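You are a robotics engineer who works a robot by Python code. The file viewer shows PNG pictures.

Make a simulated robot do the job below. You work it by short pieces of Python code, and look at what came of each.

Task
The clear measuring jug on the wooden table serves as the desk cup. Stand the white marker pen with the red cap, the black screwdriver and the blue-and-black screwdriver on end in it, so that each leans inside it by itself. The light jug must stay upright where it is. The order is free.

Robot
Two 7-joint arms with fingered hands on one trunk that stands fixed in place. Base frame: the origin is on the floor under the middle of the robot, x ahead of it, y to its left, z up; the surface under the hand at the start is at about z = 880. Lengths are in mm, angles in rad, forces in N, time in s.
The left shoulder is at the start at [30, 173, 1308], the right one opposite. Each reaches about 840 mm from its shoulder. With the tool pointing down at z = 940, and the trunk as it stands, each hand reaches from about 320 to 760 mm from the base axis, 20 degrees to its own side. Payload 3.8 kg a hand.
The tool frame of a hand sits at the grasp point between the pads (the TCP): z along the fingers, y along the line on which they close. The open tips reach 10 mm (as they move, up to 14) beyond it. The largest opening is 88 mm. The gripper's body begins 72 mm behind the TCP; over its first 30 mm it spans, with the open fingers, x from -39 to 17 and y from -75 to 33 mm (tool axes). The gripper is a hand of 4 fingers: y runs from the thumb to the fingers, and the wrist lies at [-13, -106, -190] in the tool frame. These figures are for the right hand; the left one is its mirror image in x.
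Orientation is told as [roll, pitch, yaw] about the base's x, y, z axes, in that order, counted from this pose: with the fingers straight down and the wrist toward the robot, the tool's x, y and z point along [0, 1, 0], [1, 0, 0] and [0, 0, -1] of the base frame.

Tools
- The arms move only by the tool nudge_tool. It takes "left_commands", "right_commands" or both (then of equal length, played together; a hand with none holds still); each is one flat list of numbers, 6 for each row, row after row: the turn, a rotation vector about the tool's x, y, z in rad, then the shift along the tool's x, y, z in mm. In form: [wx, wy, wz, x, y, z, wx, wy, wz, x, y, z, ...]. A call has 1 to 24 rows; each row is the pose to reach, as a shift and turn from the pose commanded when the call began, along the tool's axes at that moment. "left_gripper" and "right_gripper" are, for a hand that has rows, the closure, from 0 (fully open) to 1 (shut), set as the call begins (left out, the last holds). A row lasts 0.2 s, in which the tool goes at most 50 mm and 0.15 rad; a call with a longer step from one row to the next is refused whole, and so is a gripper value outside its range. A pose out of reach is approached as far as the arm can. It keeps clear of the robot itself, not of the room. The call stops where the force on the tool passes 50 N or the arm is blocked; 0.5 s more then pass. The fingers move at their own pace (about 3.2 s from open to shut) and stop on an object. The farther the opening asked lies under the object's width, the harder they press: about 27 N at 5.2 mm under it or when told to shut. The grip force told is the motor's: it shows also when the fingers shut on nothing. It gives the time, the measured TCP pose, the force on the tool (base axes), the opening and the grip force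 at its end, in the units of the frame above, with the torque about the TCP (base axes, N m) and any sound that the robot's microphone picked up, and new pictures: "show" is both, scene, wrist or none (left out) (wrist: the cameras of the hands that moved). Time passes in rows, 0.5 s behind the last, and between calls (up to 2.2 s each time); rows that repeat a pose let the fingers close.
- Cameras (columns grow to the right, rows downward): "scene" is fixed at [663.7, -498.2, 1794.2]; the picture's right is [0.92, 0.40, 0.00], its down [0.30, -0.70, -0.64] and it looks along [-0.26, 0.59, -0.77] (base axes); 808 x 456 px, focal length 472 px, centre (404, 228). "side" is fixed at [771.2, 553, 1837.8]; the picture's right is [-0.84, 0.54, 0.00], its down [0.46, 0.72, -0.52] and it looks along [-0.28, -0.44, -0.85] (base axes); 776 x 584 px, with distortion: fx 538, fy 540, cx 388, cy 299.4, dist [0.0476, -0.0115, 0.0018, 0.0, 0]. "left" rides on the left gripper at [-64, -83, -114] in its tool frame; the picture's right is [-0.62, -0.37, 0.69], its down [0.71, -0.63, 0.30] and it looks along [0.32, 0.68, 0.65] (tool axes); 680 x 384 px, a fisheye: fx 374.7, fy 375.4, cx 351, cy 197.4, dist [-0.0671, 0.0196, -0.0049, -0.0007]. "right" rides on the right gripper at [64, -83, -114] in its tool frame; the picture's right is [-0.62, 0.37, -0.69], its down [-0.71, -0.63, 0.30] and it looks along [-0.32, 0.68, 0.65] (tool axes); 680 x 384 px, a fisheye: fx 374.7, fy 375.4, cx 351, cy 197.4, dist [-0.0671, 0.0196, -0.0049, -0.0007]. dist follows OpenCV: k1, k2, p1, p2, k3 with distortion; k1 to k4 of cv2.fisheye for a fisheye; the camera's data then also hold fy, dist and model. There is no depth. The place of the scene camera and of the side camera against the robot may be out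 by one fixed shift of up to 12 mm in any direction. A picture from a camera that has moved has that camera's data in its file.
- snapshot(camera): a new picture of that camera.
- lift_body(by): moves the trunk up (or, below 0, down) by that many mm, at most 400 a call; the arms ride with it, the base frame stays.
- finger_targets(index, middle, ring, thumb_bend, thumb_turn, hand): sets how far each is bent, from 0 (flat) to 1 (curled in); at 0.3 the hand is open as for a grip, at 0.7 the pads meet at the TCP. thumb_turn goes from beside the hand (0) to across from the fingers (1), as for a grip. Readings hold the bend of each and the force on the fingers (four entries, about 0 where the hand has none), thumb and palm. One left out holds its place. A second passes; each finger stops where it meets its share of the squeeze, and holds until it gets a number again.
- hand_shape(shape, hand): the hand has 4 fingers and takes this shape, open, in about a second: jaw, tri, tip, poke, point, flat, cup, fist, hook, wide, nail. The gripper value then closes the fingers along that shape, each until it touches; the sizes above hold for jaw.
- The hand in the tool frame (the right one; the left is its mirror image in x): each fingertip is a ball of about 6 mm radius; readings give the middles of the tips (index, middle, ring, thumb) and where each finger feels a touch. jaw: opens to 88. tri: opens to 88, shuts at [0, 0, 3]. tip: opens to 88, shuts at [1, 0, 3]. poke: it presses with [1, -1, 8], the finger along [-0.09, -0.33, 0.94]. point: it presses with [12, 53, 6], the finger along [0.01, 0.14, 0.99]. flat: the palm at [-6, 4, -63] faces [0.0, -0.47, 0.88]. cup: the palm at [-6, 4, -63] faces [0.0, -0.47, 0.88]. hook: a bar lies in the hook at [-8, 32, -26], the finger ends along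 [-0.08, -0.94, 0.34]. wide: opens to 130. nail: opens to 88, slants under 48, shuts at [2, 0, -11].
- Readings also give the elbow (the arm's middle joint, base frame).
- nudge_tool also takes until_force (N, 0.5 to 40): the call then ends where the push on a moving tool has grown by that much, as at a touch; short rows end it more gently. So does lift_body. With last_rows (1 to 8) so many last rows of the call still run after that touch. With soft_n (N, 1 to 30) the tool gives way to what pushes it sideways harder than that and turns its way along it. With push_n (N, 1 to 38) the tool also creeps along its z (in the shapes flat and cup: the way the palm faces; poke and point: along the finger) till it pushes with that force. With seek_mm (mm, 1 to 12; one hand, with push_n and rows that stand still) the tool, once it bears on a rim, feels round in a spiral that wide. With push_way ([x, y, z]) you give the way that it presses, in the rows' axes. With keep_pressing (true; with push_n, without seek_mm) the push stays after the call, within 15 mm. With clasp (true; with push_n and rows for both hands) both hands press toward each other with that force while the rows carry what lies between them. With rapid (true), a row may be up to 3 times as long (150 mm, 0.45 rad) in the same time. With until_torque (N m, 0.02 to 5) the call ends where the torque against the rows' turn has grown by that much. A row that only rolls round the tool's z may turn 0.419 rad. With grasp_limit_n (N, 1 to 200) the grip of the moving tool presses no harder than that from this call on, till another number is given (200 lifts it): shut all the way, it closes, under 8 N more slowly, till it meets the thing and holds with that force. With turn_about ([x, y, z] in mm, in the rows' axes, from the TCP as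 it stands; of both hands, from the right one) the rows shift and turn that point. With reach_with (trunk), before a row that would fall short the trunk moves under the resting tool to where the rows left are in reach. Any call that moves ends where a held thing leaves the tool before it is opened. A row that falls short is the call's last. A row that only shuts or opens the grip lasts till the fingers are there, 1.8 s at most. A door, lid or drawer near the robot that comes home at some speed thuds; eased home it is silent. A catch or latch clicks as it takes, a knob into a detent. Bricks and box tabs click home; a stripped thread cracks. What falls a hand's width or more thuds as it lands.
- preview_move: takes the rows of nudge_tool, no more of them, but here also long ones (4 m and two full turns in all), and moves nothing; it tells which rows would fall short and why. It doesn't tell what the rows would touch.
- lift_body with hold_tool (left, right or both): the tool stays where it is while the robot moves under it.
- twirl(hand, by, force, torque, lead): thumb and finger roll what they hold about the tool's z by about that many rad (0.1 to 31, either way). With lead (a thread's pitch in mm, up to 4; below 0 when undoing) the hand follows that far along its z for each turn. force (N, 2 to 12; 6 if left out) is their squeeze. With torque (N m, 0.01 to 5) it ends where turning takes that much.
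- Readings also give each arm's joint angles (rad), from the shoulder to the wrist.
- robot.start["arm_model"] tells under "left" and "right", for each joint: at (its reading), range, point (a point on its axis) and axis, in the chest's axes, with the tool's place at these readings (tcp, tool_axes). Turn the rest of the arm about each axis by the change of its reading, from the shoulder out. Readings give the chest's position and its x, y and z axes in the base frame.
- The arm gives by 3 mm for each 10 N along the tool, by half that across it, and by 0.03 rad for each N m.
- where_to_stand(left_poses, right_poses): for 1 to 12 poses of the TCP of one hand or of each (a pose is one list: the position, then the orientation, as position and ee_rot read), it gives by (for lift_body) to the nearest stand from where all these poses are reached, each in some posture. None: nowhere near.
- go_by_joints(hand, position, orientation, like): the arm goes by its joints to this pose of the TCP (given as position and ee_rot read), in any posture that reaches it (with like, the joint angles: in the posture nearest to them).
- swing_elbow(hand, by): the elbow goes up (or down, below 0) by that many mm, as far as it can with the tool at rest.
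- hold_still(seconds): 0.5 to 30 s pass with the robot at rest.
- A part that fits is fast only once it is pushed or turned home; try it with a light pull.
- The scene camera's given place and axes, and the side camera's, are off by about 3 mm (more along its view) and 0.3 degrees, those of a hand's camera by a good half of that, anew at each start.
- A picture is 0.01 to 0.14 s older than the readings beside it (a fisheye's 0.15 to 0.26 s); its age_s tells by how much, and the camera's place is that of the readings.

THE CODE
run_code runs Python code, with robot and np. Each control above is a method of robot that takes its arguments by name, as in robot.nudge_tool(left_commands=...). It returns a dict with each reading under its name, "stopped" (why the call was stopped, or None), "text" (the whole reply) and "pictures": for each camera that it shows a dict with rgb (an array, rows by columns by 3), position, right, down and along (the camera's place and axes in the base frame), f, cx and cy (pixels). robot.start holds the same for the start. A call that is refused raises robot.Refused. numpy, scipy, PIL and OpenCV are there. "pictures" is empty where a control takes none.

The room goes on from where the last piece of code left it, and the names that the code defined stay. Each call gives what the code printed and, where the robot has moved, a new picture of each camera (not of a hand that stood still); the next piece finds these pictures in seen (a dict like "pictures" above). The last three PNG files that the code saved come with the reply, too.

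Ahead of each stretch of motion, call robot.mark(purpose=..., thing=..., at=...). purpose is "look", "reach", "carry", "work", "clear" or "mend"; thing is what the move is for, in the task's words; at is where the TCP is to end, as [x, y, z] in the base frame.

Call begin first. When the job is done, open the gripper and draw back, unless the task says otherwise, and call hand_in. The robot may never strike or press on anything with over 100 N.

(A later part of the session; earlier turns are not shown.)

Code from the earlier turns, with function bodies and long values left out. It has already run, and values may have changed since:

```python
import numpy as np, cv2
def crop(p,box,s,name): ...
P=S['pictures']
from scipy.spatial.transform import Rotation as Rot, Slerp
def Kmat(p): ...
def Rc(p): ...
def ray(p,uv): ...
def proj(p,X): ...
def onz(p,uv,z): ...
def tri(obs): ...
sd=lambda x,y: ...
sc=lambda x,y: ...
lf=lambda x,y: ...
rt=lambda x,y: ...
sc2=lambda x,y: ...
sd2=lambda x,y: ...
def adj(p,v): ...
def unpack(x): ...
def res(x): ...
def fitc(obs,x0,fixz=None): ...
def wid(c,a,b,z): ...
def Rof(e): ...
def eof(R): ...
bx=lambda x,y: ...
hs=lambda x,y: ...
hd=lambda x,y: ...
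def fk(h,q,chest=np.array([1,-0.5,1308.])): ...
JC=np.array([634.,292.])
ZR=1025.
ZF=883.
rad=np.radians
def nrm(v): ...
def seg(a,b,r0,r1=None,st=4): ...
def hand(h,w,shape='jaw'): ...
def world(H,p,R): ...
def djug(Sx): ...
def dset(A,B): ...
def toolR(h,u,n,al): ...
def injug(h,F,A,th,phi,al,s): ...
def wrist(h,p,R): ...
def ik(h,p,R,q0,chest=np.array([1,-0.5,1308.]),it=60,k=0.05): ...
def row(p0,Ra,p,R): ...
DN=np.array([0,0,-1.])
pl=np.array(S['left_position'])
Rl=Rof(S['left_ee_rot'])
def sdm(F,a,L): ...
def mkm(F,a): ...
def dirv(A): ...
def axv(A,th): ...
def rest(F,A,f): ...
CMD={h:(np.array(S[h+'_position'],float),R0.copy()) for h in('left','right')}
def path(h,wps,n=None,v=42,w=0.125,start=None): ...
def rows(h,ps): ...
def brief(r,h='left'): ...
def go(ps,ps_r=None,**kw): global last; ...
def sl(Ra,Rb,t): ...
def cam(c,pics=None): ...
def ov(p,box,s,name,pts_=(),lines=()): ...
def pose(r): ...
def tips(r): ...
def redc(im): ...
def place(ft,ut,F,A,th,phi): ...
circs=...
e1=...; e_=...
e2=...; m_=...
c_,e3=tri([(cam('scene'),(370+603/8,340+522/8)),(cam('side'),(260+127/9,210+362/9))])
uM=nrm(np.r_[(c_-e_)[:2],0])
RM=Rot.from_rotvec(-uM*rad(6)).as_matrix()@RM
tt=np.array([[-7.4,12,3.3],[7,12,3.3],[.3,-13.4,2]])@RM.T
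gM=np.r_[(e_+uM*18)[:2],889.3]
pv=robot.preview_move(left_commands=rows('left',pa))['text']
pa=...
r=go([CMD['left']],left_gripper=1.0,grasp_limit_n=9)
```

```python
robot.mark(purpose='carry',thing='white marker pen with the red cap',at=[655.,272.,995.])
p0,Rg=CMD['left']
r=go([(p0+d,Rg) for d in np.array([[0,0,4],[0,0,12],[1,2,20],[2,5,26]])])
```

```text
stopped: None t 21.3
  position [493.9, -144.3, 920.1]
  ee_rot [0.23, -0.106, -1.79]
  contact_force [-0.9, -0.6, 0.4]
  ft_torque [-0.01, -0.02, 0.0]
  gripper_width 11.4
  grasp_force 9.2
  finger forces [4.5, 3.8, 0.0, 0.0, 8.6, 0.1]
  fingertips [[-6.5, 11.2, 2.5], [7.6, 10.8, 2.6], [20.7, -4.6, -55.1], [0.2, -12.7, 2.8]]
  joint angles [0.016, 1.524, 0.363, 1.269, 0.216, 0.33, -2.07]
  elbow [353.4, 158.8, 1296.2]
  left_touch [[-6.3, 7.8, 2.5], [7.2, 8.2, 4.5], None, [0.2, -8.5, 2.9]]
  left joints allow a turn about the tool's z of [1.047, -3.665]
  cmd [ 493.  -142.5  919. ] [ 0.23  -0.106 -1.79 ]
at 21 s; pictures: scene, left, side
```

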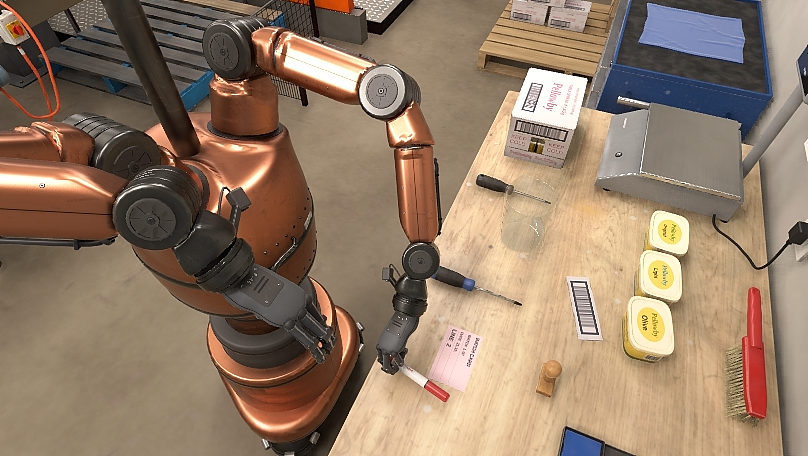

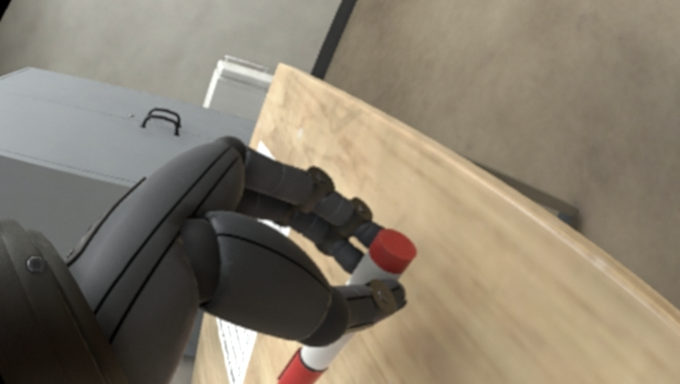

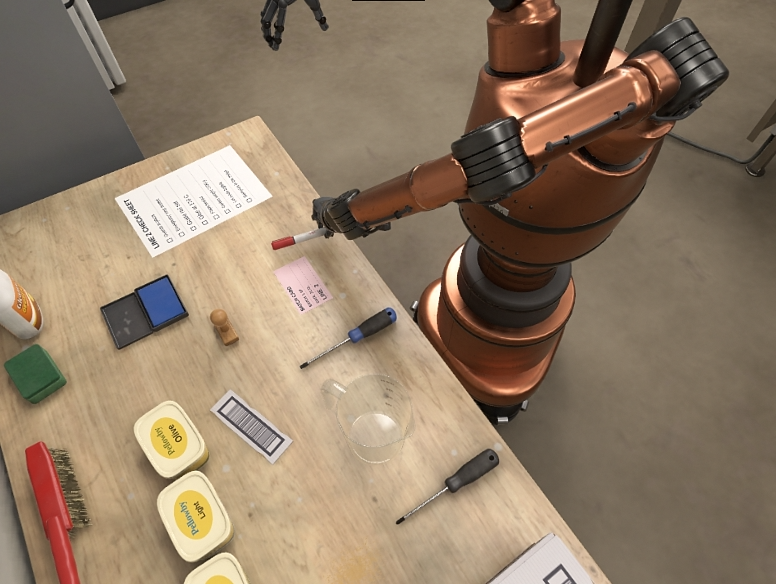

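```python
pg=np.array([491.0,-147.6,892.5]);Rg=Rof([0.23,-0.106,-1.791])
et=Rg.T@(e_-pg);ft=Rg.T@(c_-[0,0,1]-pg);mt=Rg.T@(m_-pg)
sag=Rot.from_rotvec([0,-rad(2),0]);piv=np.array([0,0,3.])
et,ft,mt=[sag.apply(x-piv)+piv for x in(et,ft,mt)];ut=nrm(ft-et);print(et,ft,ut,np.degrees(np.arcsin(ut[2])))
p,R=pose(last);pp=[p+R@x for x in(et,mt,ft)]
Hm=world(hand('left',11,'tri'),p,R)
ov(cam('left'),(240,150,480,384),4,'a.png',pp)
ov(cam('scene'),(350,290,470,420),7,'b.png',pp+list(Hm[::3,:3]))
ov(cam('side'),(260,180,400,270),7,'c.png',pp)
Hs=[hand('left',w,'tri') for w in (12,25)]
for th in (31,34,37):
  for f in (-33,-29,-25):
    for dz in (4,10,16):
      o=[]
      for phi in (0,5,10):
        F=np.r_[JC+f*dirv(rad(-45)),ZF+4+dz];pJ,RJ=place(ft,ut,F,rad(-45),rad(th),rad(phi))
        o.append([round(float(djug(world(H,pJ,RJ)).min()),1) for H in Hs])
      M=djug(mkm(F,-RJ@ut));print(th,f,dz,o,M[0].round(1),M[-1].round(1))
```

```text
[-17.647   0.603  -0.917] [113.922   0.82   33.363] [0.968 0.002 0.252] 14.603648697351876
31 -33 4 [[-2.7, -2.7], [-1.6, -1.6], [-1.8, -1.8]] 7.3 12.8
31 -33 10 [[1.2, 1.2], [2.2, 2.2], [2.6, 2.6]] 7.8 13.4
31 -33 16 [[5.3, 5.3], [6.8, 6.8], [7.4, 7.4]] 8.4 14.0
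31 -29 4 [[0.7, 0.7], [1.3, 1.3], [-0.0, -0.0]] 11.2 8.8
31 -29 10 [[3.9, 3.9], [5.1, 5.1], [5.3, 5.3]] 11.8 9.4
31 -29 16 [[7.8, 7.8], [9.4, 9.4], [9.8, 9.8]] 12.4 10.0
31 -25 4 [[4.3, 4.3], [3.2, 3.2], [1.4, 1.4]] 15.2 4.9
31 -25 10 [[6.9, 6.9], [8.2, 7.5], [6.9, 6.2]] 15.8 5.4
31 -25 16 [[9.9, 7.6], [10.8, 8.1], [10.2, 6.8]] 16.4 6.0
34 -33 4 [[3.8, 3.8], [4.0, 4.0], [2.2, 2.2]] 7.6 6.7
34 -33 10 [[6.7, 6.7], [8.0, 8.0], [7.6, 7.4]] 8.2 7.3
34 -33 16 [[10.1, 9.6], [12.0, 10.2], [11.9, 8.7]] 8.7 7.9
34 -29 4 [[7.1, 4.9], [5.8, 5.5], [3.5, 3.5]] 11.6 2.7
34 -29 10 [[7.7, 5.5], [8.5, 6.1], [8.2, 4.9]] 12.1 3.3
34 -29 16 [[8.2, 6.0], [9.1, 6.7], [8.8, 5.4]] 12.7 3.9
34 -25 4 [[3.2, 1.2], [4.1, 1.9], [3.8, 0.7]] 15.6 -1.2
34 -25 10 [[3.8, 1.8], [4.7, 2.5], [4.4, 1.2]] 16.1 -0.7
34 -25 16 [[4.4, 2.4], [5.2, 3.1], [5.0, 1.8]] 16.7 -0.1
37 -33 4 [[5.6, 3.4], [6.4, 4.3], [5.2, 3.1]] 7.9 0.8
37 -33 10 [[6.1, 4.0], [7.0, 4.9], [6.9, 3.7]] 8.5 1.4
37 -33 16 [[6.7, 4.6], [7.5, 5.5], [7.5, 4.2]] 9.1 1.9
37 -29 4 [[1.7, -0.3], [2.5, 0.7], [2.5, -0.5]] 11.9 -3.2
37 -29 10 [[2.3, 0.3], [3.1, 1.3], [3.1, 0.0]] 12.5 -2.6
37 -29 16 [[2.9, 0.9], [3.7, 1.9], [3.7, 0.6]] 13.0 -2.1
37 -25 4 [[-2.2, -4.0], [-1.3, -3.0], [-1.3, -4.2]] 15.9 -7.2
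37 -25 10 [[-1.6, -3.4], [-0.8, -2.4], [-0.7, -3.7]] 16.4 -6.6
37 -25 16 [[-1.0, -2.8], [-0.2, -1.8], [-0.2, -3.1]] 17.0 -6.0
at 21 s; pictures: a.png, b.png, c.png
```

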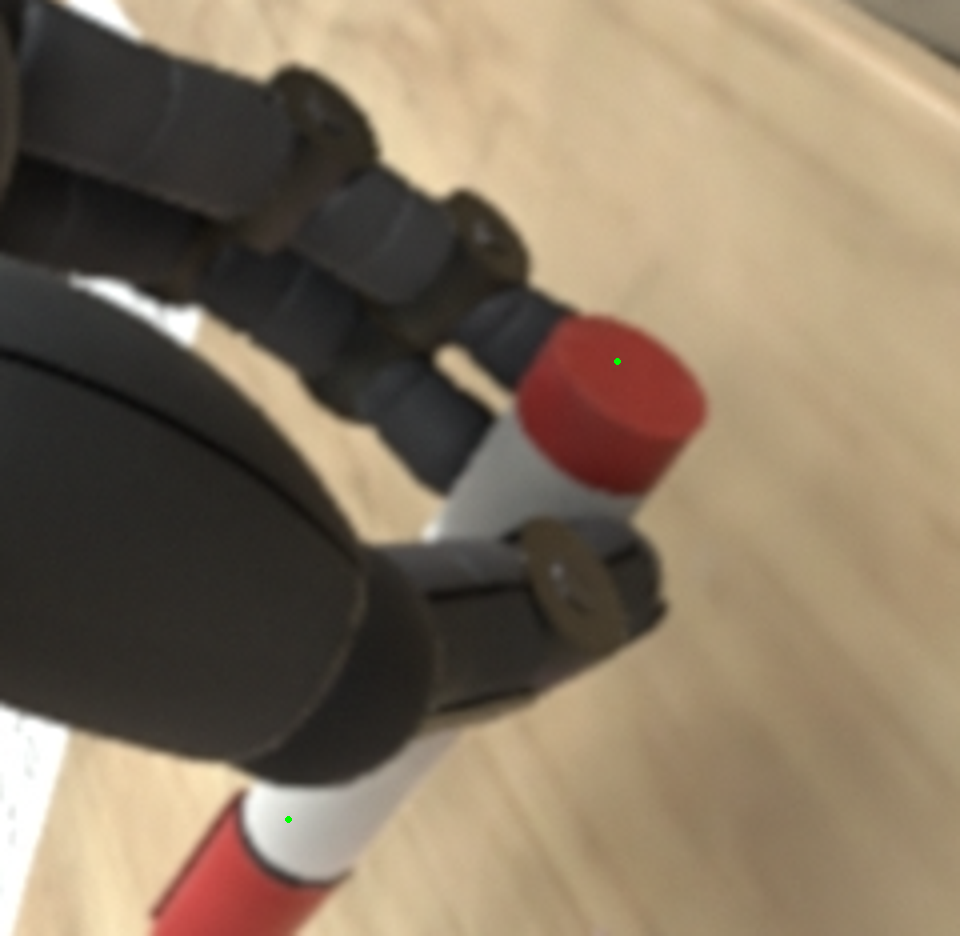

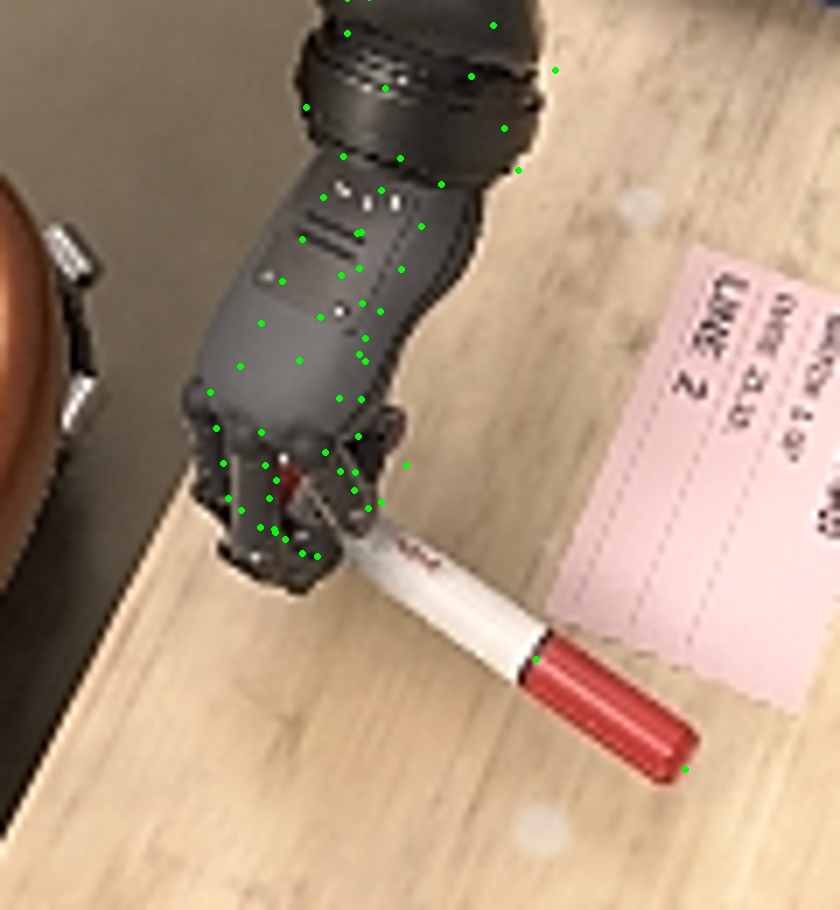

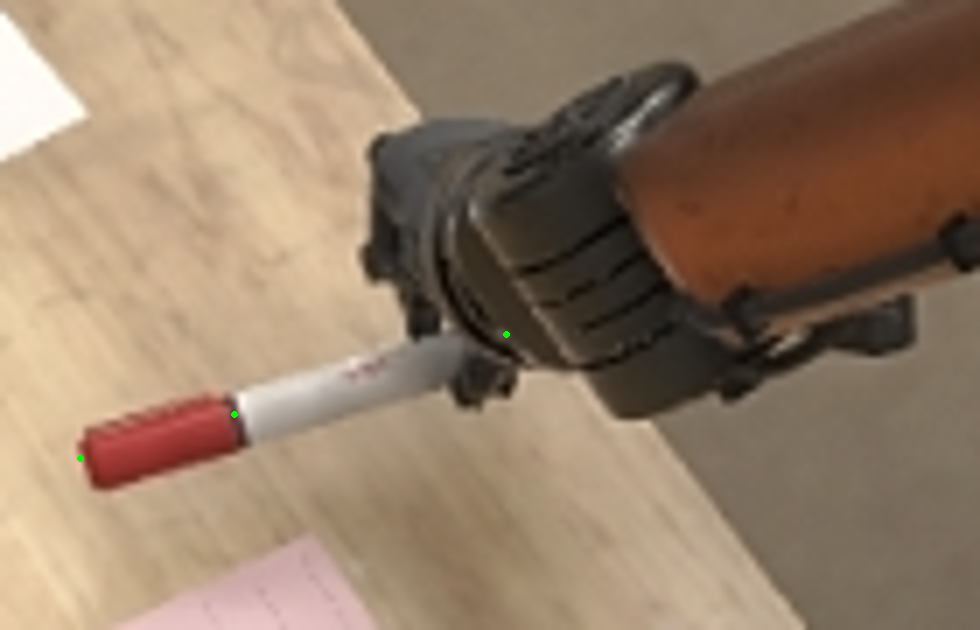

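```python
pJ,RJ=place(ft,ut,np.r_[JC-32*dirv(rad(-45)),ZF+4+8],rad(-45),rad(33.5),rad(5))
up=pJ+np.r_[8*dirv(rad(-45)),155]
pa=path('left',[(np.array([565,60,1095.]),sl(CMD['left'][1],RJ,.55)),(up,RJ)],v=40,n=23)
clr=min(djug(mkm(p+R@ft,-R@ut)).min() for p,R in pa)
pv=robot.preview_move(left_commands=rows('left',pa+[(pJ,RJ)]))['text'];print(clr,pv,[int((p+R@ft)[2]) for p,R in pa])
def show(pp=(),ln=True,pics=None):
    L=circs() if ln else ()
    pics=pics or {c:robot.snapshot(camera=c)['pictures'][c] for c in('left','scene','side')}
    ov(cam('left',pics),(100,80,560,384),3,'a.png',pp,L)
    ov(cam('scene',pics),(470,90,620,270),6,'b.png',pp,L)
    ov(cam('side',pics),(290,300,460,480),6,'c.png',pp,L)
if clr>12 and pv.startswith('every row'):
    robot.mark(purpose='carry',thing='white marker pen with the red cap',at=[float(x) for x in pJ])
    r=go(pa)
    p,R=pose(r);show([p+R@x for x in(et,mt,ft)])
```

```text
14.639374102222298 every row is in reach
left fingertips at the last pose, as now bent (base frame): [[669.0, 273.0, 998.0], [660.0, 280.0, 988.0], [613.0, 299.0, 1022.0], [649.0, 258.0, 993.0]] [918, 930, 946, 961, 975, 987, 997, 1007, 1014, 1021, 1026, 1030, 1032, 1035, 1037, 1040, 1042, 1044, 1046, 1047, 1049, 1049, 1049]
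stopped: None t 26.3
  position [660.9, 262.9, 1149.9]
  ee_rot [-0.732, -0.045, 0.86]
  contact_force [-0.4, 0.0, -0.3]
  ft_torque [0.01, -0.01, 0.0]
  gripper_width 10.9
  grasp_force 9.2
  finger forces [5.0, 4.0, 0.0, 0.0, 9.0, 0.1]
  fingertips [[-7.2, 10.4, 3.1], [6.6, 11.8, 4.0], [21.4, -2.8, -54.4], [1.6, -12.9, 2.4]]
  joint angles [1.016, 1.487, 1.494, 1.688, 0.613, -1.063, -1.225]
  elbow [229.9, 420.0, 1245.8]
  left_touch [[-7.3, 7.0, 3.3], [6.9, 8.2, 3.4], None, [-0.2, -9.4, 3.0]]
  left joints allow a turn about the tool's z of [2.443, -1.92]
  cmd [ 660.614  264.057 1150.872] [-0.733 -0.047  0.859]
at 26 s; pictures: scene, left, side, a.png, b.png, c.png
```

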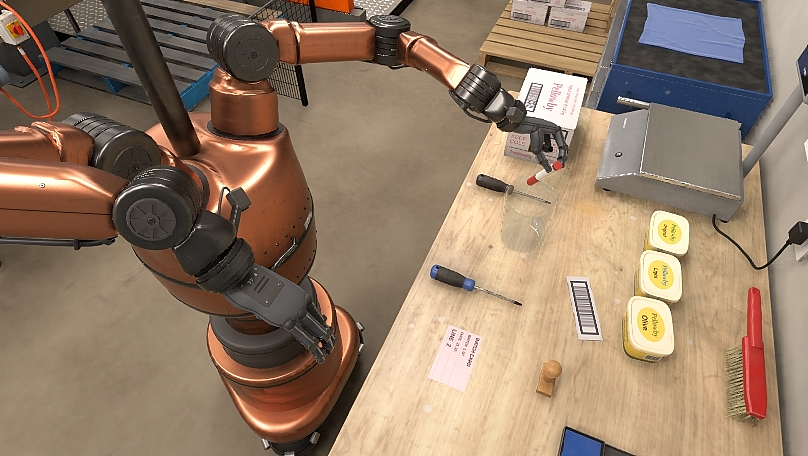

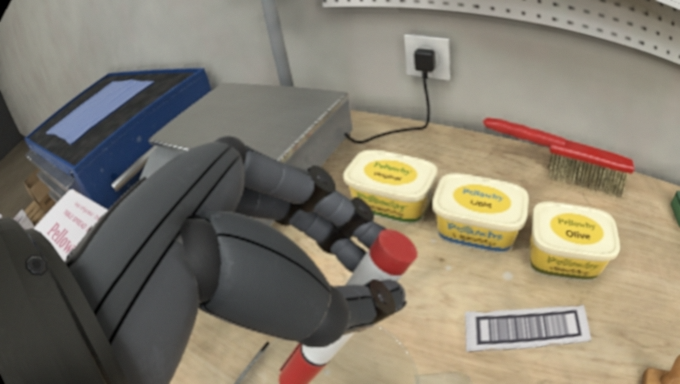

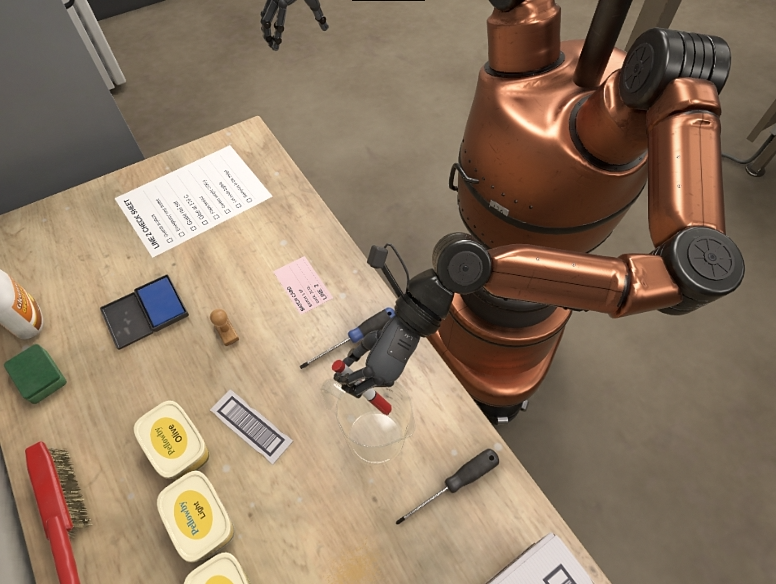

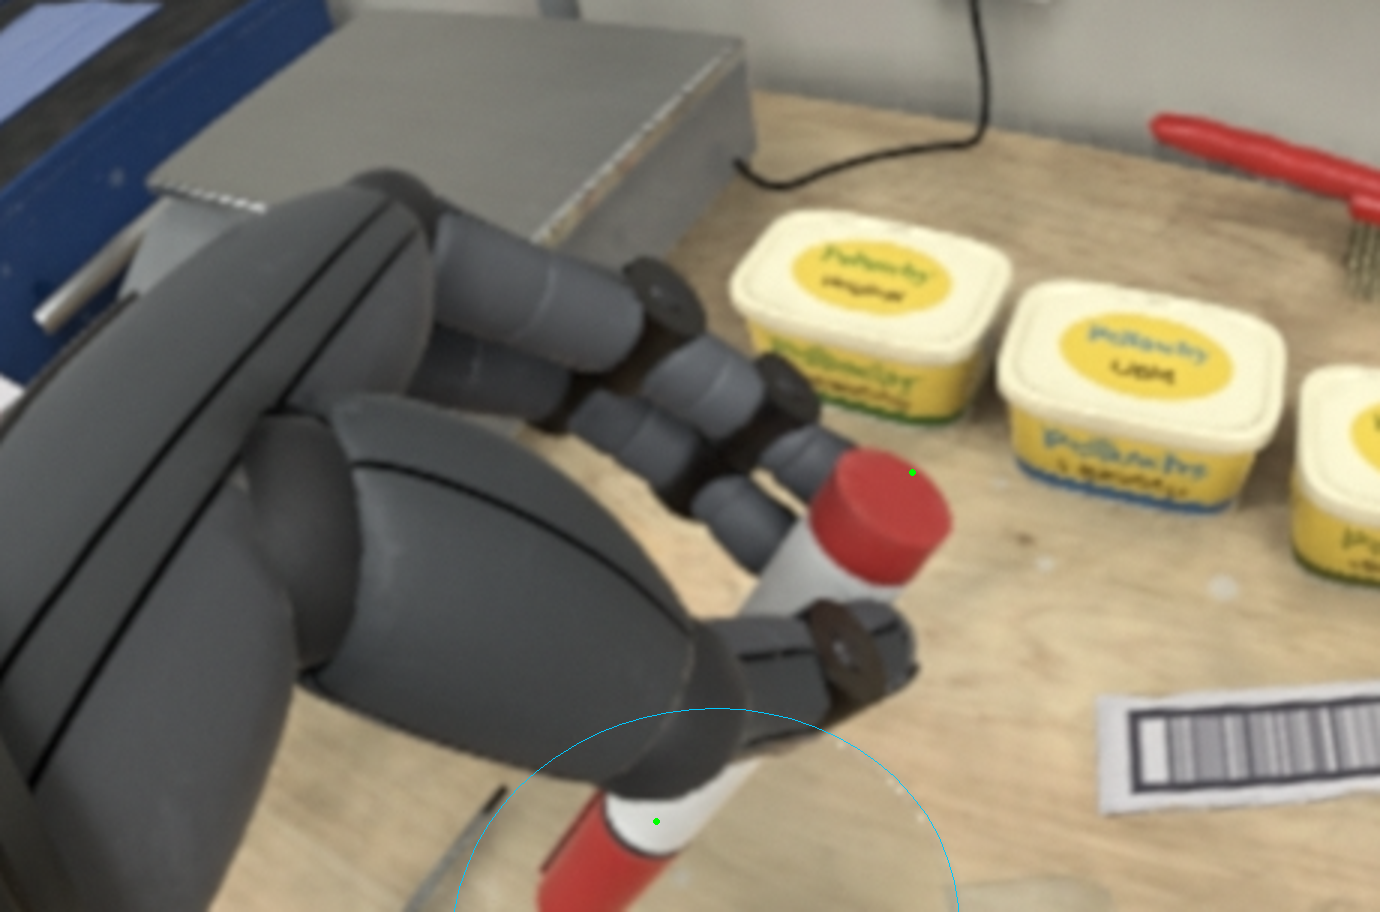

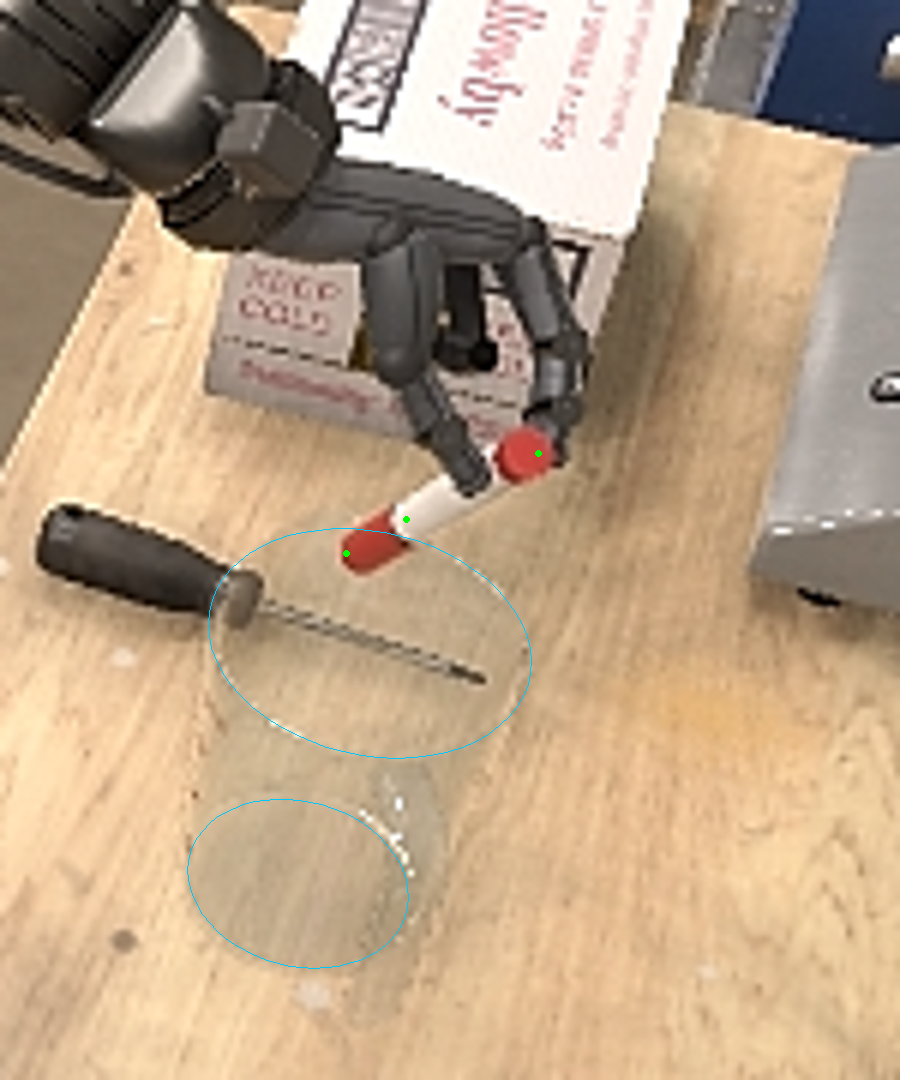

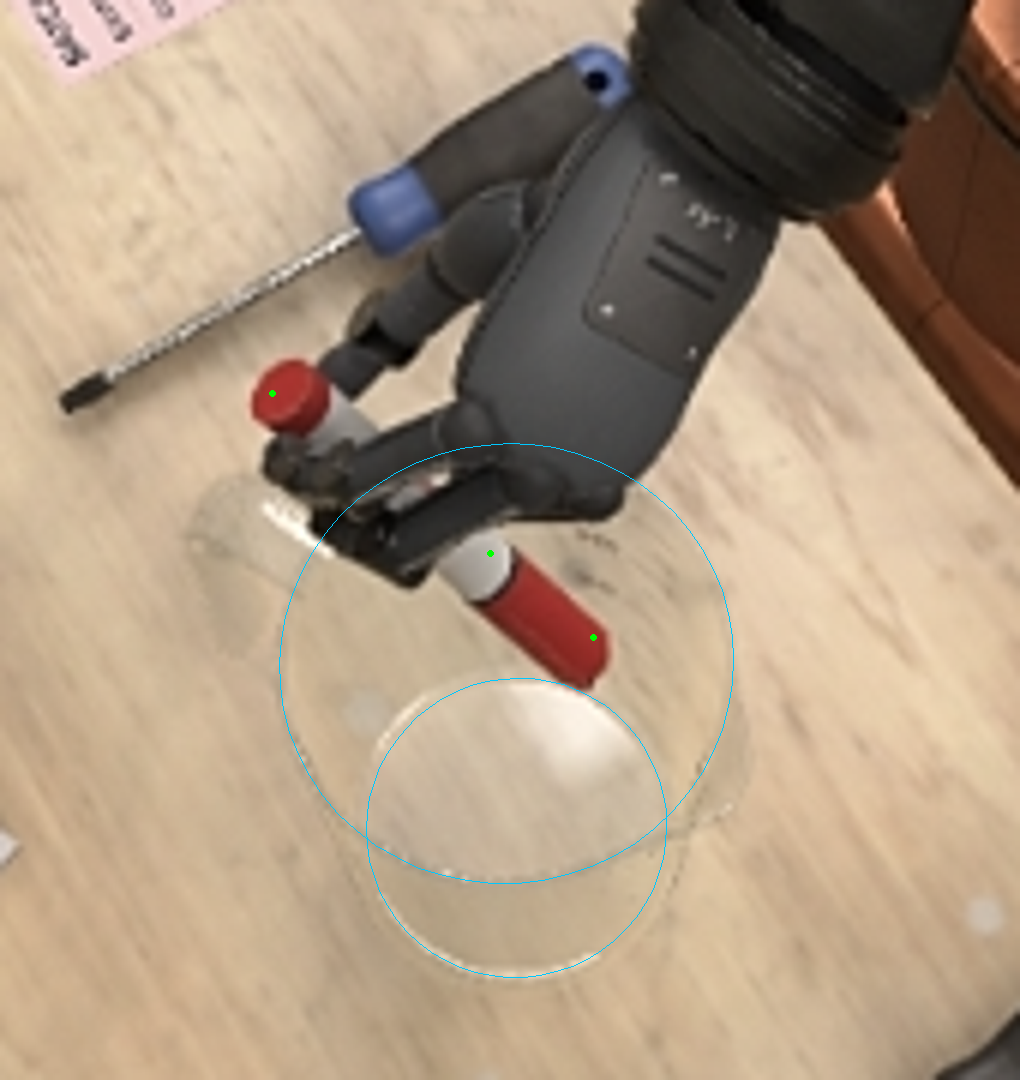

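```python
p,R=pose(last);print(R.T@(seen['left']['position']-p), Rl.T@(P['left']['position']-pl))
b6=lambda x,y:(470+x/6,90+y/6);c6=lambda x,y:(290+x/6,300+y/6);a3=lambda x,y:(100+x/3,80+y/3)
E,e=tri([(cam('scene'),b6(527,453)),(cam('side'),c6(284,392))]);print(E,e,E-(p+R@et))
E,e=tri([(cam('scene'),b6(412,521)),(cam('side'),c6(484,569))]);print(E,e,E-(p+R@mt))
for uv in [(842,745),(893,783),(921,817)]:
    q=onz(cam('left'),a3(*uv),ZR);print(q,np.linalg.norm(q[:2]-JC))
im=seen['left']['rgb'][290:384,230:500].astype(float);im=np.clip((im-im.mean((0,1)))*3+128,0,255).astype(np.uint8)
q=dict(cam('left'));q['rgb']=q['rgb'].copy();q['rgb'][290:384,230:500]=im
ov(q,(230,290,500,384),5,'a.png',(),circs())
Hm=world(hand('left',11,'tri'),p,R)
ov(cam('scene'),(480,90,600,200),8,'b.png',list(Hm[::2,:3]))
ov(cam('side'),(320,290,460,430),7,'c.png',list(Hm[::2,:3]))
```

```text
[ -63.523  -82.772 -114.536] [ -62.998  -84.437 -113.437]
[ 667.354  255.19  1160.91 ] [0.4, 0.4] [-3.056  0.423 -1.481]
[ 637.49   290.594 1087.961] [0.6, 0.6] [ 2.406  1.839 -1.838]
[ 691.497  283.316 1025.   ] 58.149330668597116
[ 686.692  267.395 1025.   ] 58.15384872113532
[ 680.809  257.42  1025.   ] 58.197224504835546
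at 26 s; pictures: a.png, b.png, c.png
```

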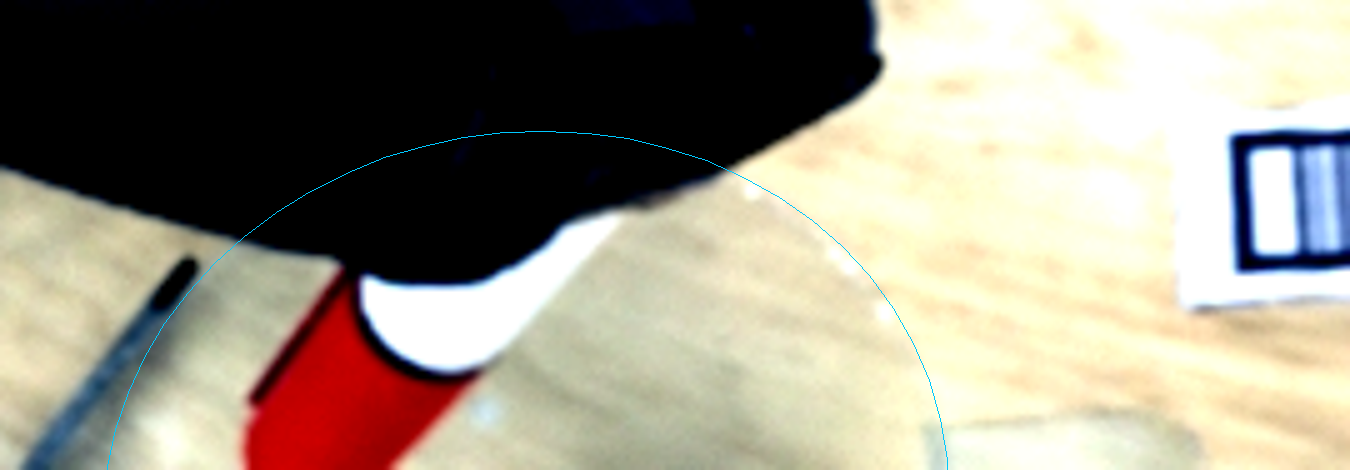

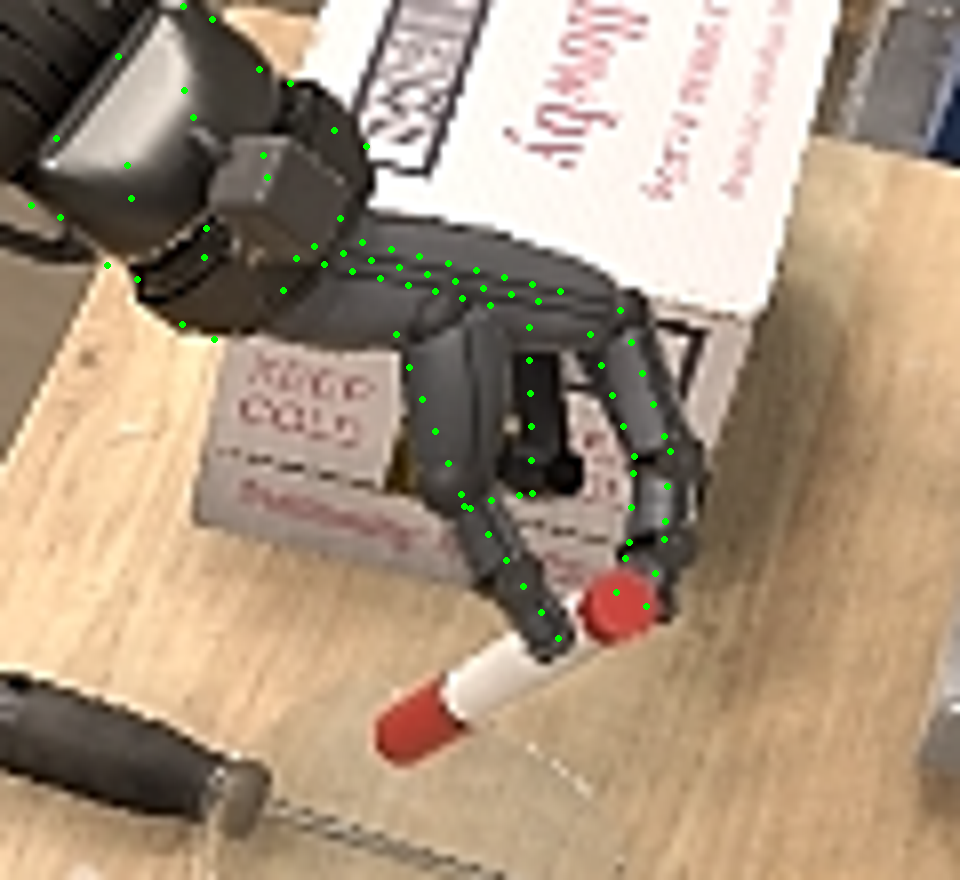

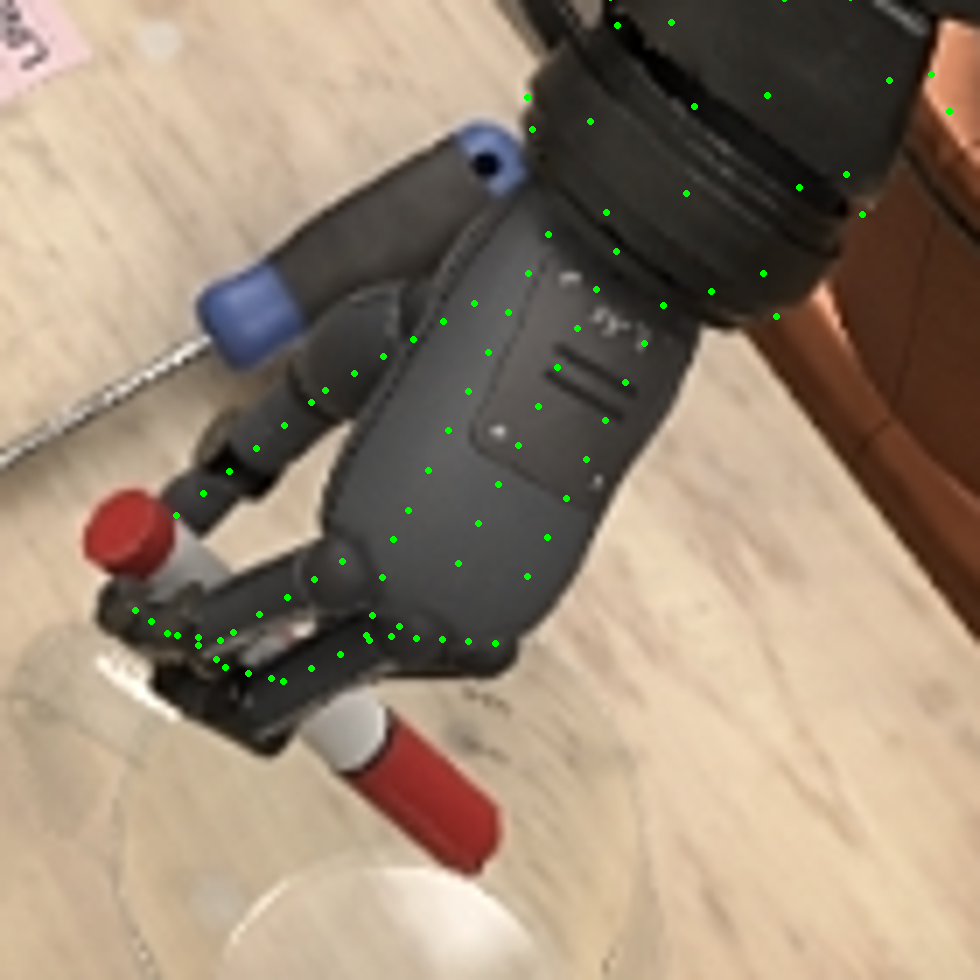

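```python
pF=pJ+[1,-0.5,0.5]
r=go(path('left',[(pF+np.r_[2*dirv(rad(-45)),22],RJ)],n=8))
if not r['stopped']:
    r=go(path('left',[(pF,RJ)],n=5),until_force=3)
p,R=pose(r);show([p+R@x for x in(et,mt,ft)])
```

```text
stopped: None t 28.4
  position [658.9, 266.9, 1018.6]
  ee_rot [-0.731, -0.048, 0.859]
  contact_force [0.4, 0.7, -0.6]
  ft_torque [0.01, 0.0, -0.02]
  gripper_width 10.9
  grasp_force 9.4
  finger forces [5.2, 3.8, 0.1, 0.0, 9.1, 0.0]
  fingertips [[-7.2, 10.4, 3.1], [6.6, 10.3, 4.1], [21.4, -2.8, -54.4], [0.7, -13.3, 2.3]]
  joint angles [1.068, 1.7, 1.347, 1.567, 0.347, -0.876, -1.164]
  elbow [215.2, 402.9, 1171.8]
  left_touch [[-6.8, 7.6, 3.0], [7.3, 6.9, 4.0], None, [0.4, -9.2, 2.6]]
  left joints allow a turn about the tool's z of [2.094, -1.92]
  cmd [ 657.371  267.799 1018.372] [-0.733 -0.047  0.859]
stopped: None t 29.8
  position [656.2, 268.4, 995.7]
  ee_rot [-0.731, -0.048, 0.859]
  contact_force [-1.2, 0.1, 0.5]
  ft_torque [0.0, 0.03, -0.03]
  gripper_width 10.9
  grasp_force 9.4
  finger forces [5.1, 3.8, 0.0, 0.0, 8.9, 0.0]
  fingertips [[-7.2, 10.4, 3.1], [6.6, 10.3, 4.1], [21.4, -2.8, -54.4], [0.7, -13.3, 2.3]]
  joint angles [1.075, 1.731, 1.319, 1.531, 0.304, -0.833, -1.143]
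  elbow [210.0, 398.1, 1160.6]
  left_touch [[-7.2, 7.1, 3.3], [6.8, 7.8, 4.4], None, [-0.1, -9.4, 3.5]]
  left joints allow a turn about the tool's z of [1.92, -1.92]
  cmd [655.957 269.214 996.372] [-0.733 -0.047  0.859]
at 30 s; pictures: scene, left, side, a.png, b.png, c.png
```

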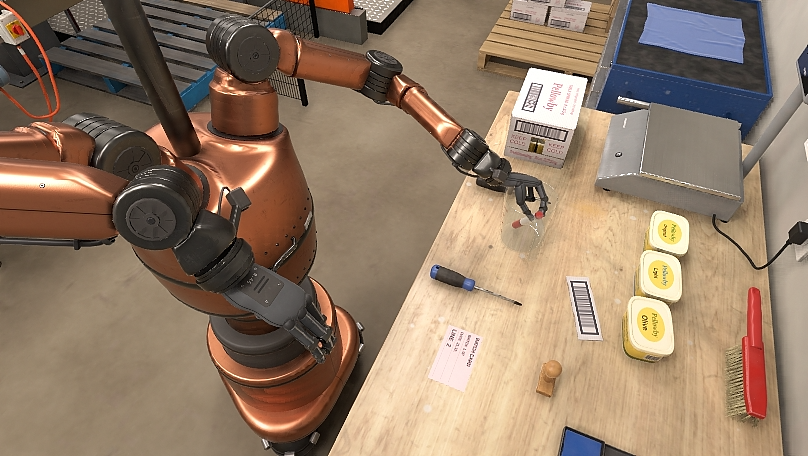

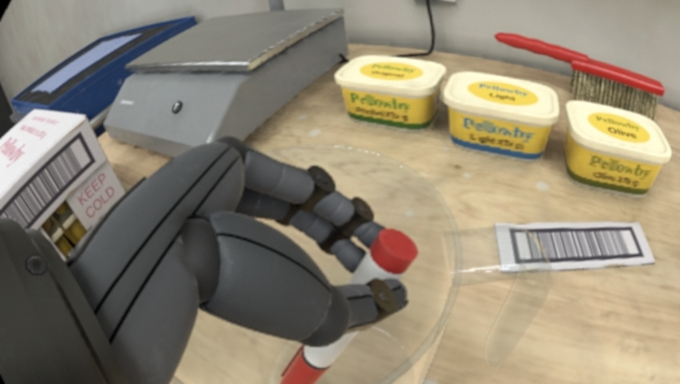

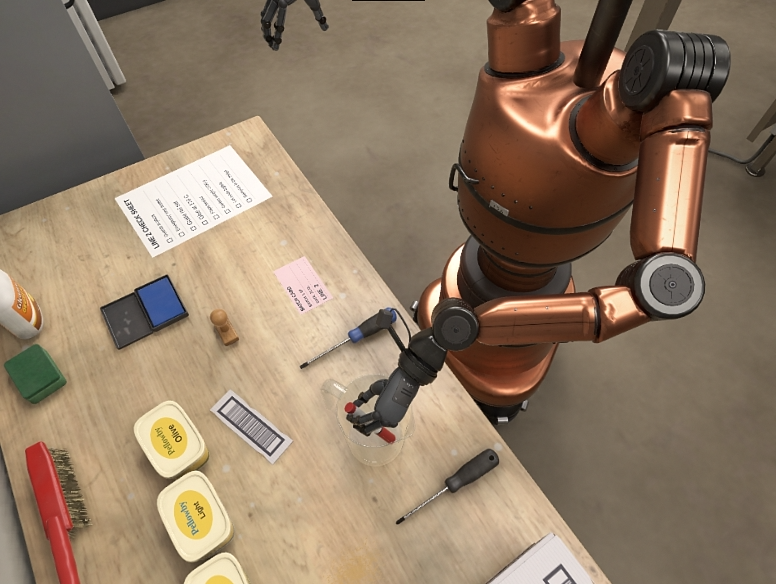

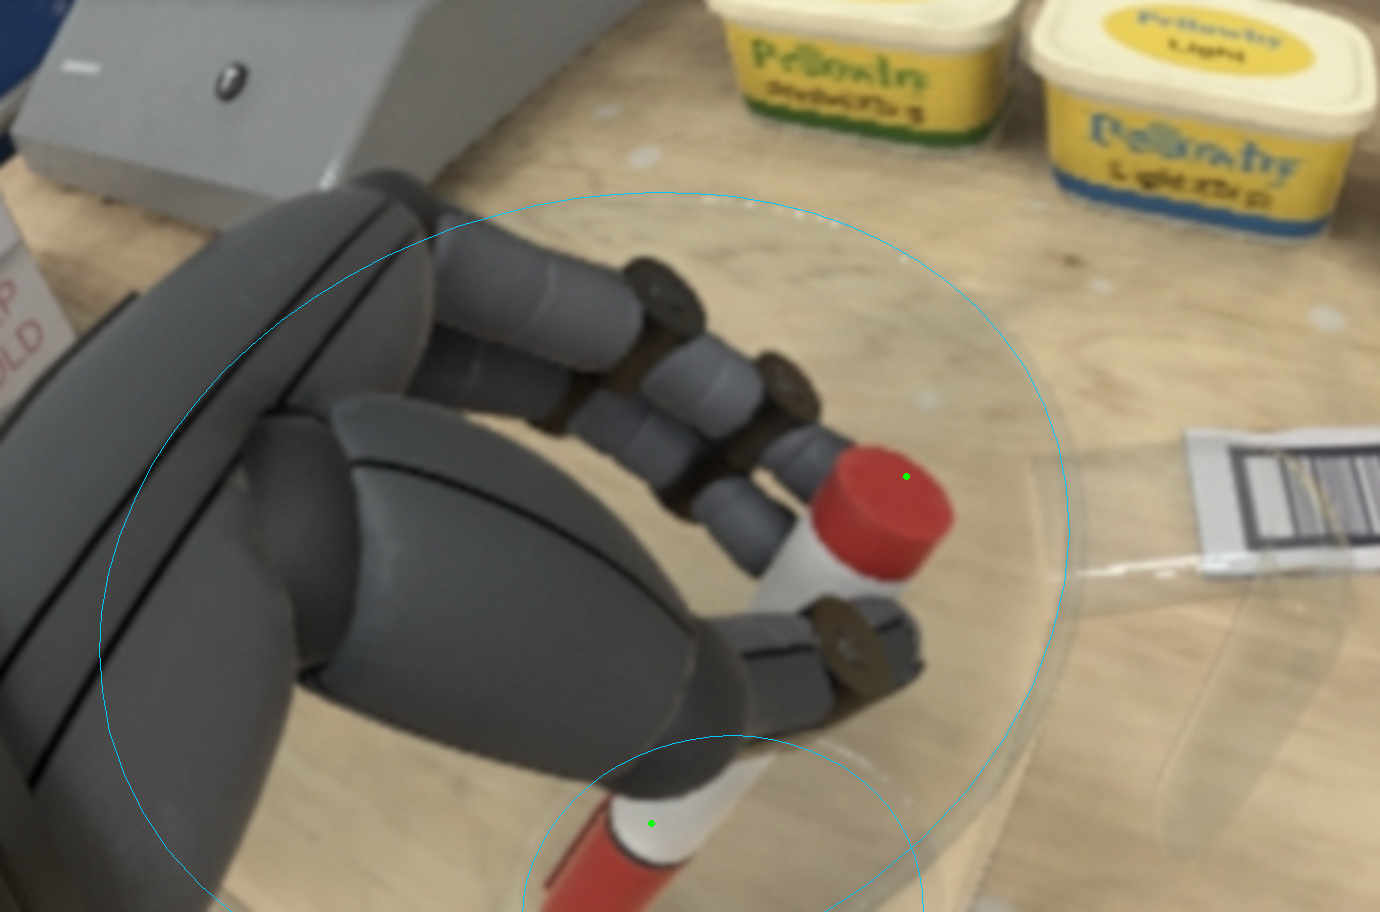

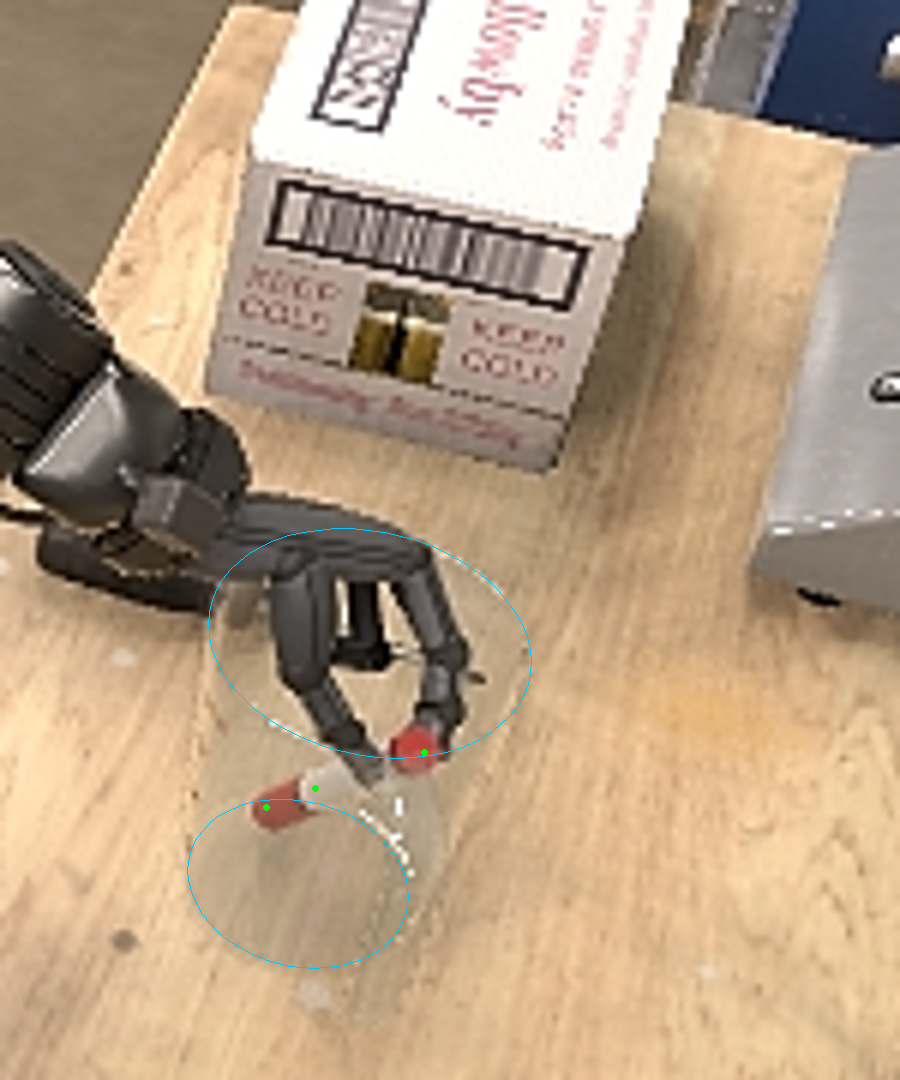

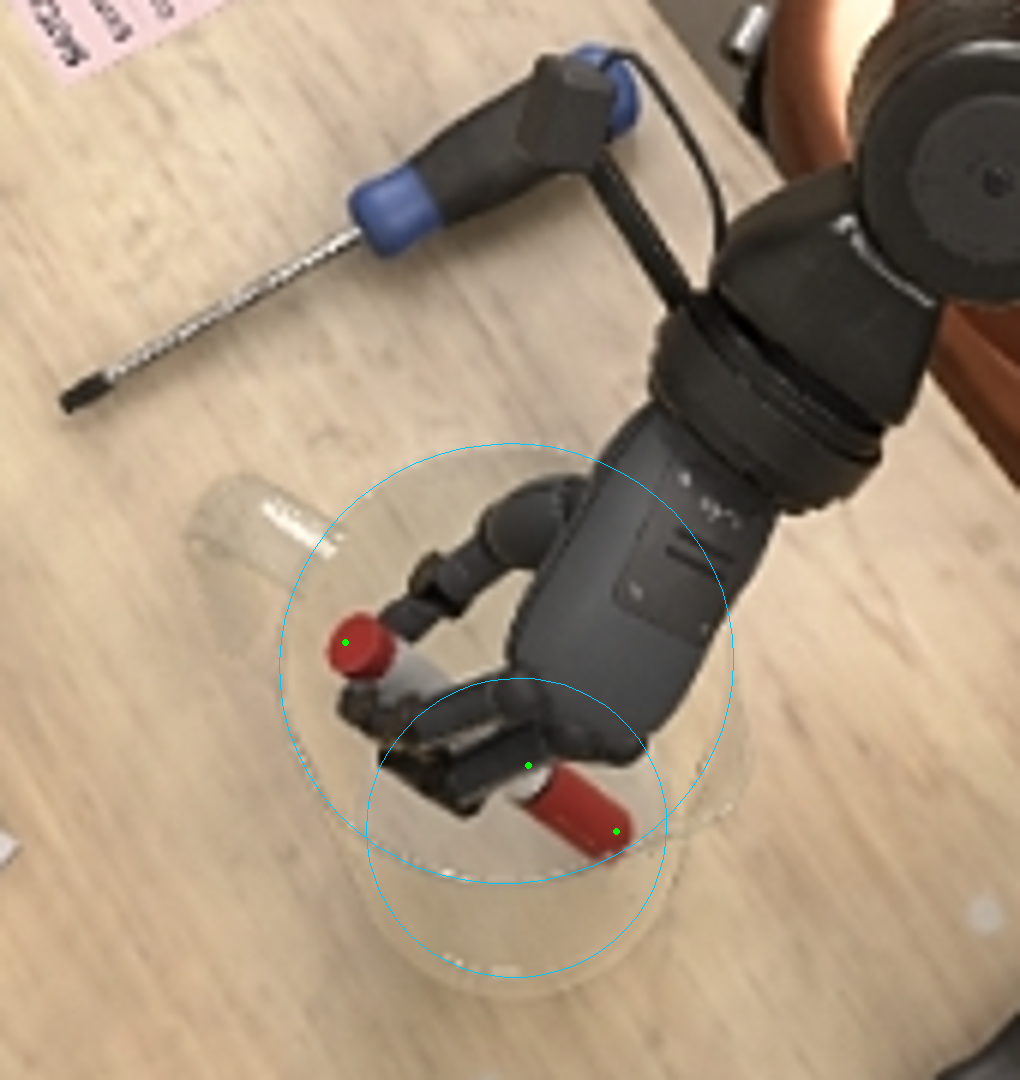

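```python
r=go([(pF+np.array([1.2,-1.2,-5])*t,RJ) for t in(.4,.75,1)],until_force=2)
robot.mark(purpose='clear',thing='white marker pen with the red cap',at=[640.,270.,1070.])
r=go([CMD['left']],left_gripper=0.72)
show()
```

```text
stopped: None t 30.9
  position [657.8, 266.4, 990.8]
  ee_rot [-0.731, -0.049, 0.859]
  contact_force [-0.6, 0.0, -0.2]
  ft_torque [-0.04, -0.02, 0.03]
  gripper_width 10.9
  grasp_force 8.8
  finger forces [5.1, 3.9, 0.0, 0.1, 9.0, 0.0]
  fingertips [[-7.2, 10.4, 3.1], [6.6, 10.3, 4.1], [21.4, -2.8, -54.4], [0.7, -13.3, 2.3]]
  joint angles [1.066, 1.74, 1.314, 1.513, 0.293, -0.826, -1.138]
  elbow [214.6, 398.2, 1158.8]
  left_touch [[-6.5, 7.0, 2.8], [7.0, 7.8, 3.8], None, [-0.1, -8.4, 3.5]]
  left joints allow a turn about the tool's z of [1.92, -1.92]
  cmd [657.157 268.014 991.372] [-0.733 -0.047  0.859]
stopped: None t 32.1
  position [657.7, 266.4, 990.9]
  ee_rot [-0.731, -0.048, 0.859]
  contact_force [1.0, -0.1, 0.3]
  ft_torque [0.0, -0.01, -0.01]
  gripper_width 24.4
  grasp_force 0.0
  finger forces [0.1, 0.0, 0.1, 0.0, 0.0, 0.0]
  fingertips [[-8.0, 17.7, 3.4], [7.1, 19.5, 3.8], [21.0, -6.8, -47.2], [-0.1, -19.1, 3.4]]
  joint angles [1.068, 1.74, 1.314, 1.513, 0.295, -0.826, -1.14]
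  elbow [214.6, 398.2, 1158.8]
  left_mean force [0.12, -0.02, -0.01]
  right_mean force [-0.11, 0.09, -0.23]
  left joints allow a turn about the tool's z of [1.92, -1.92]
  cmd [657.157 268.014 991.372] [-0.733 -0.047  0.859]
at 32 s; pictures: scene, left, side, a.png, b.png, c.png
```

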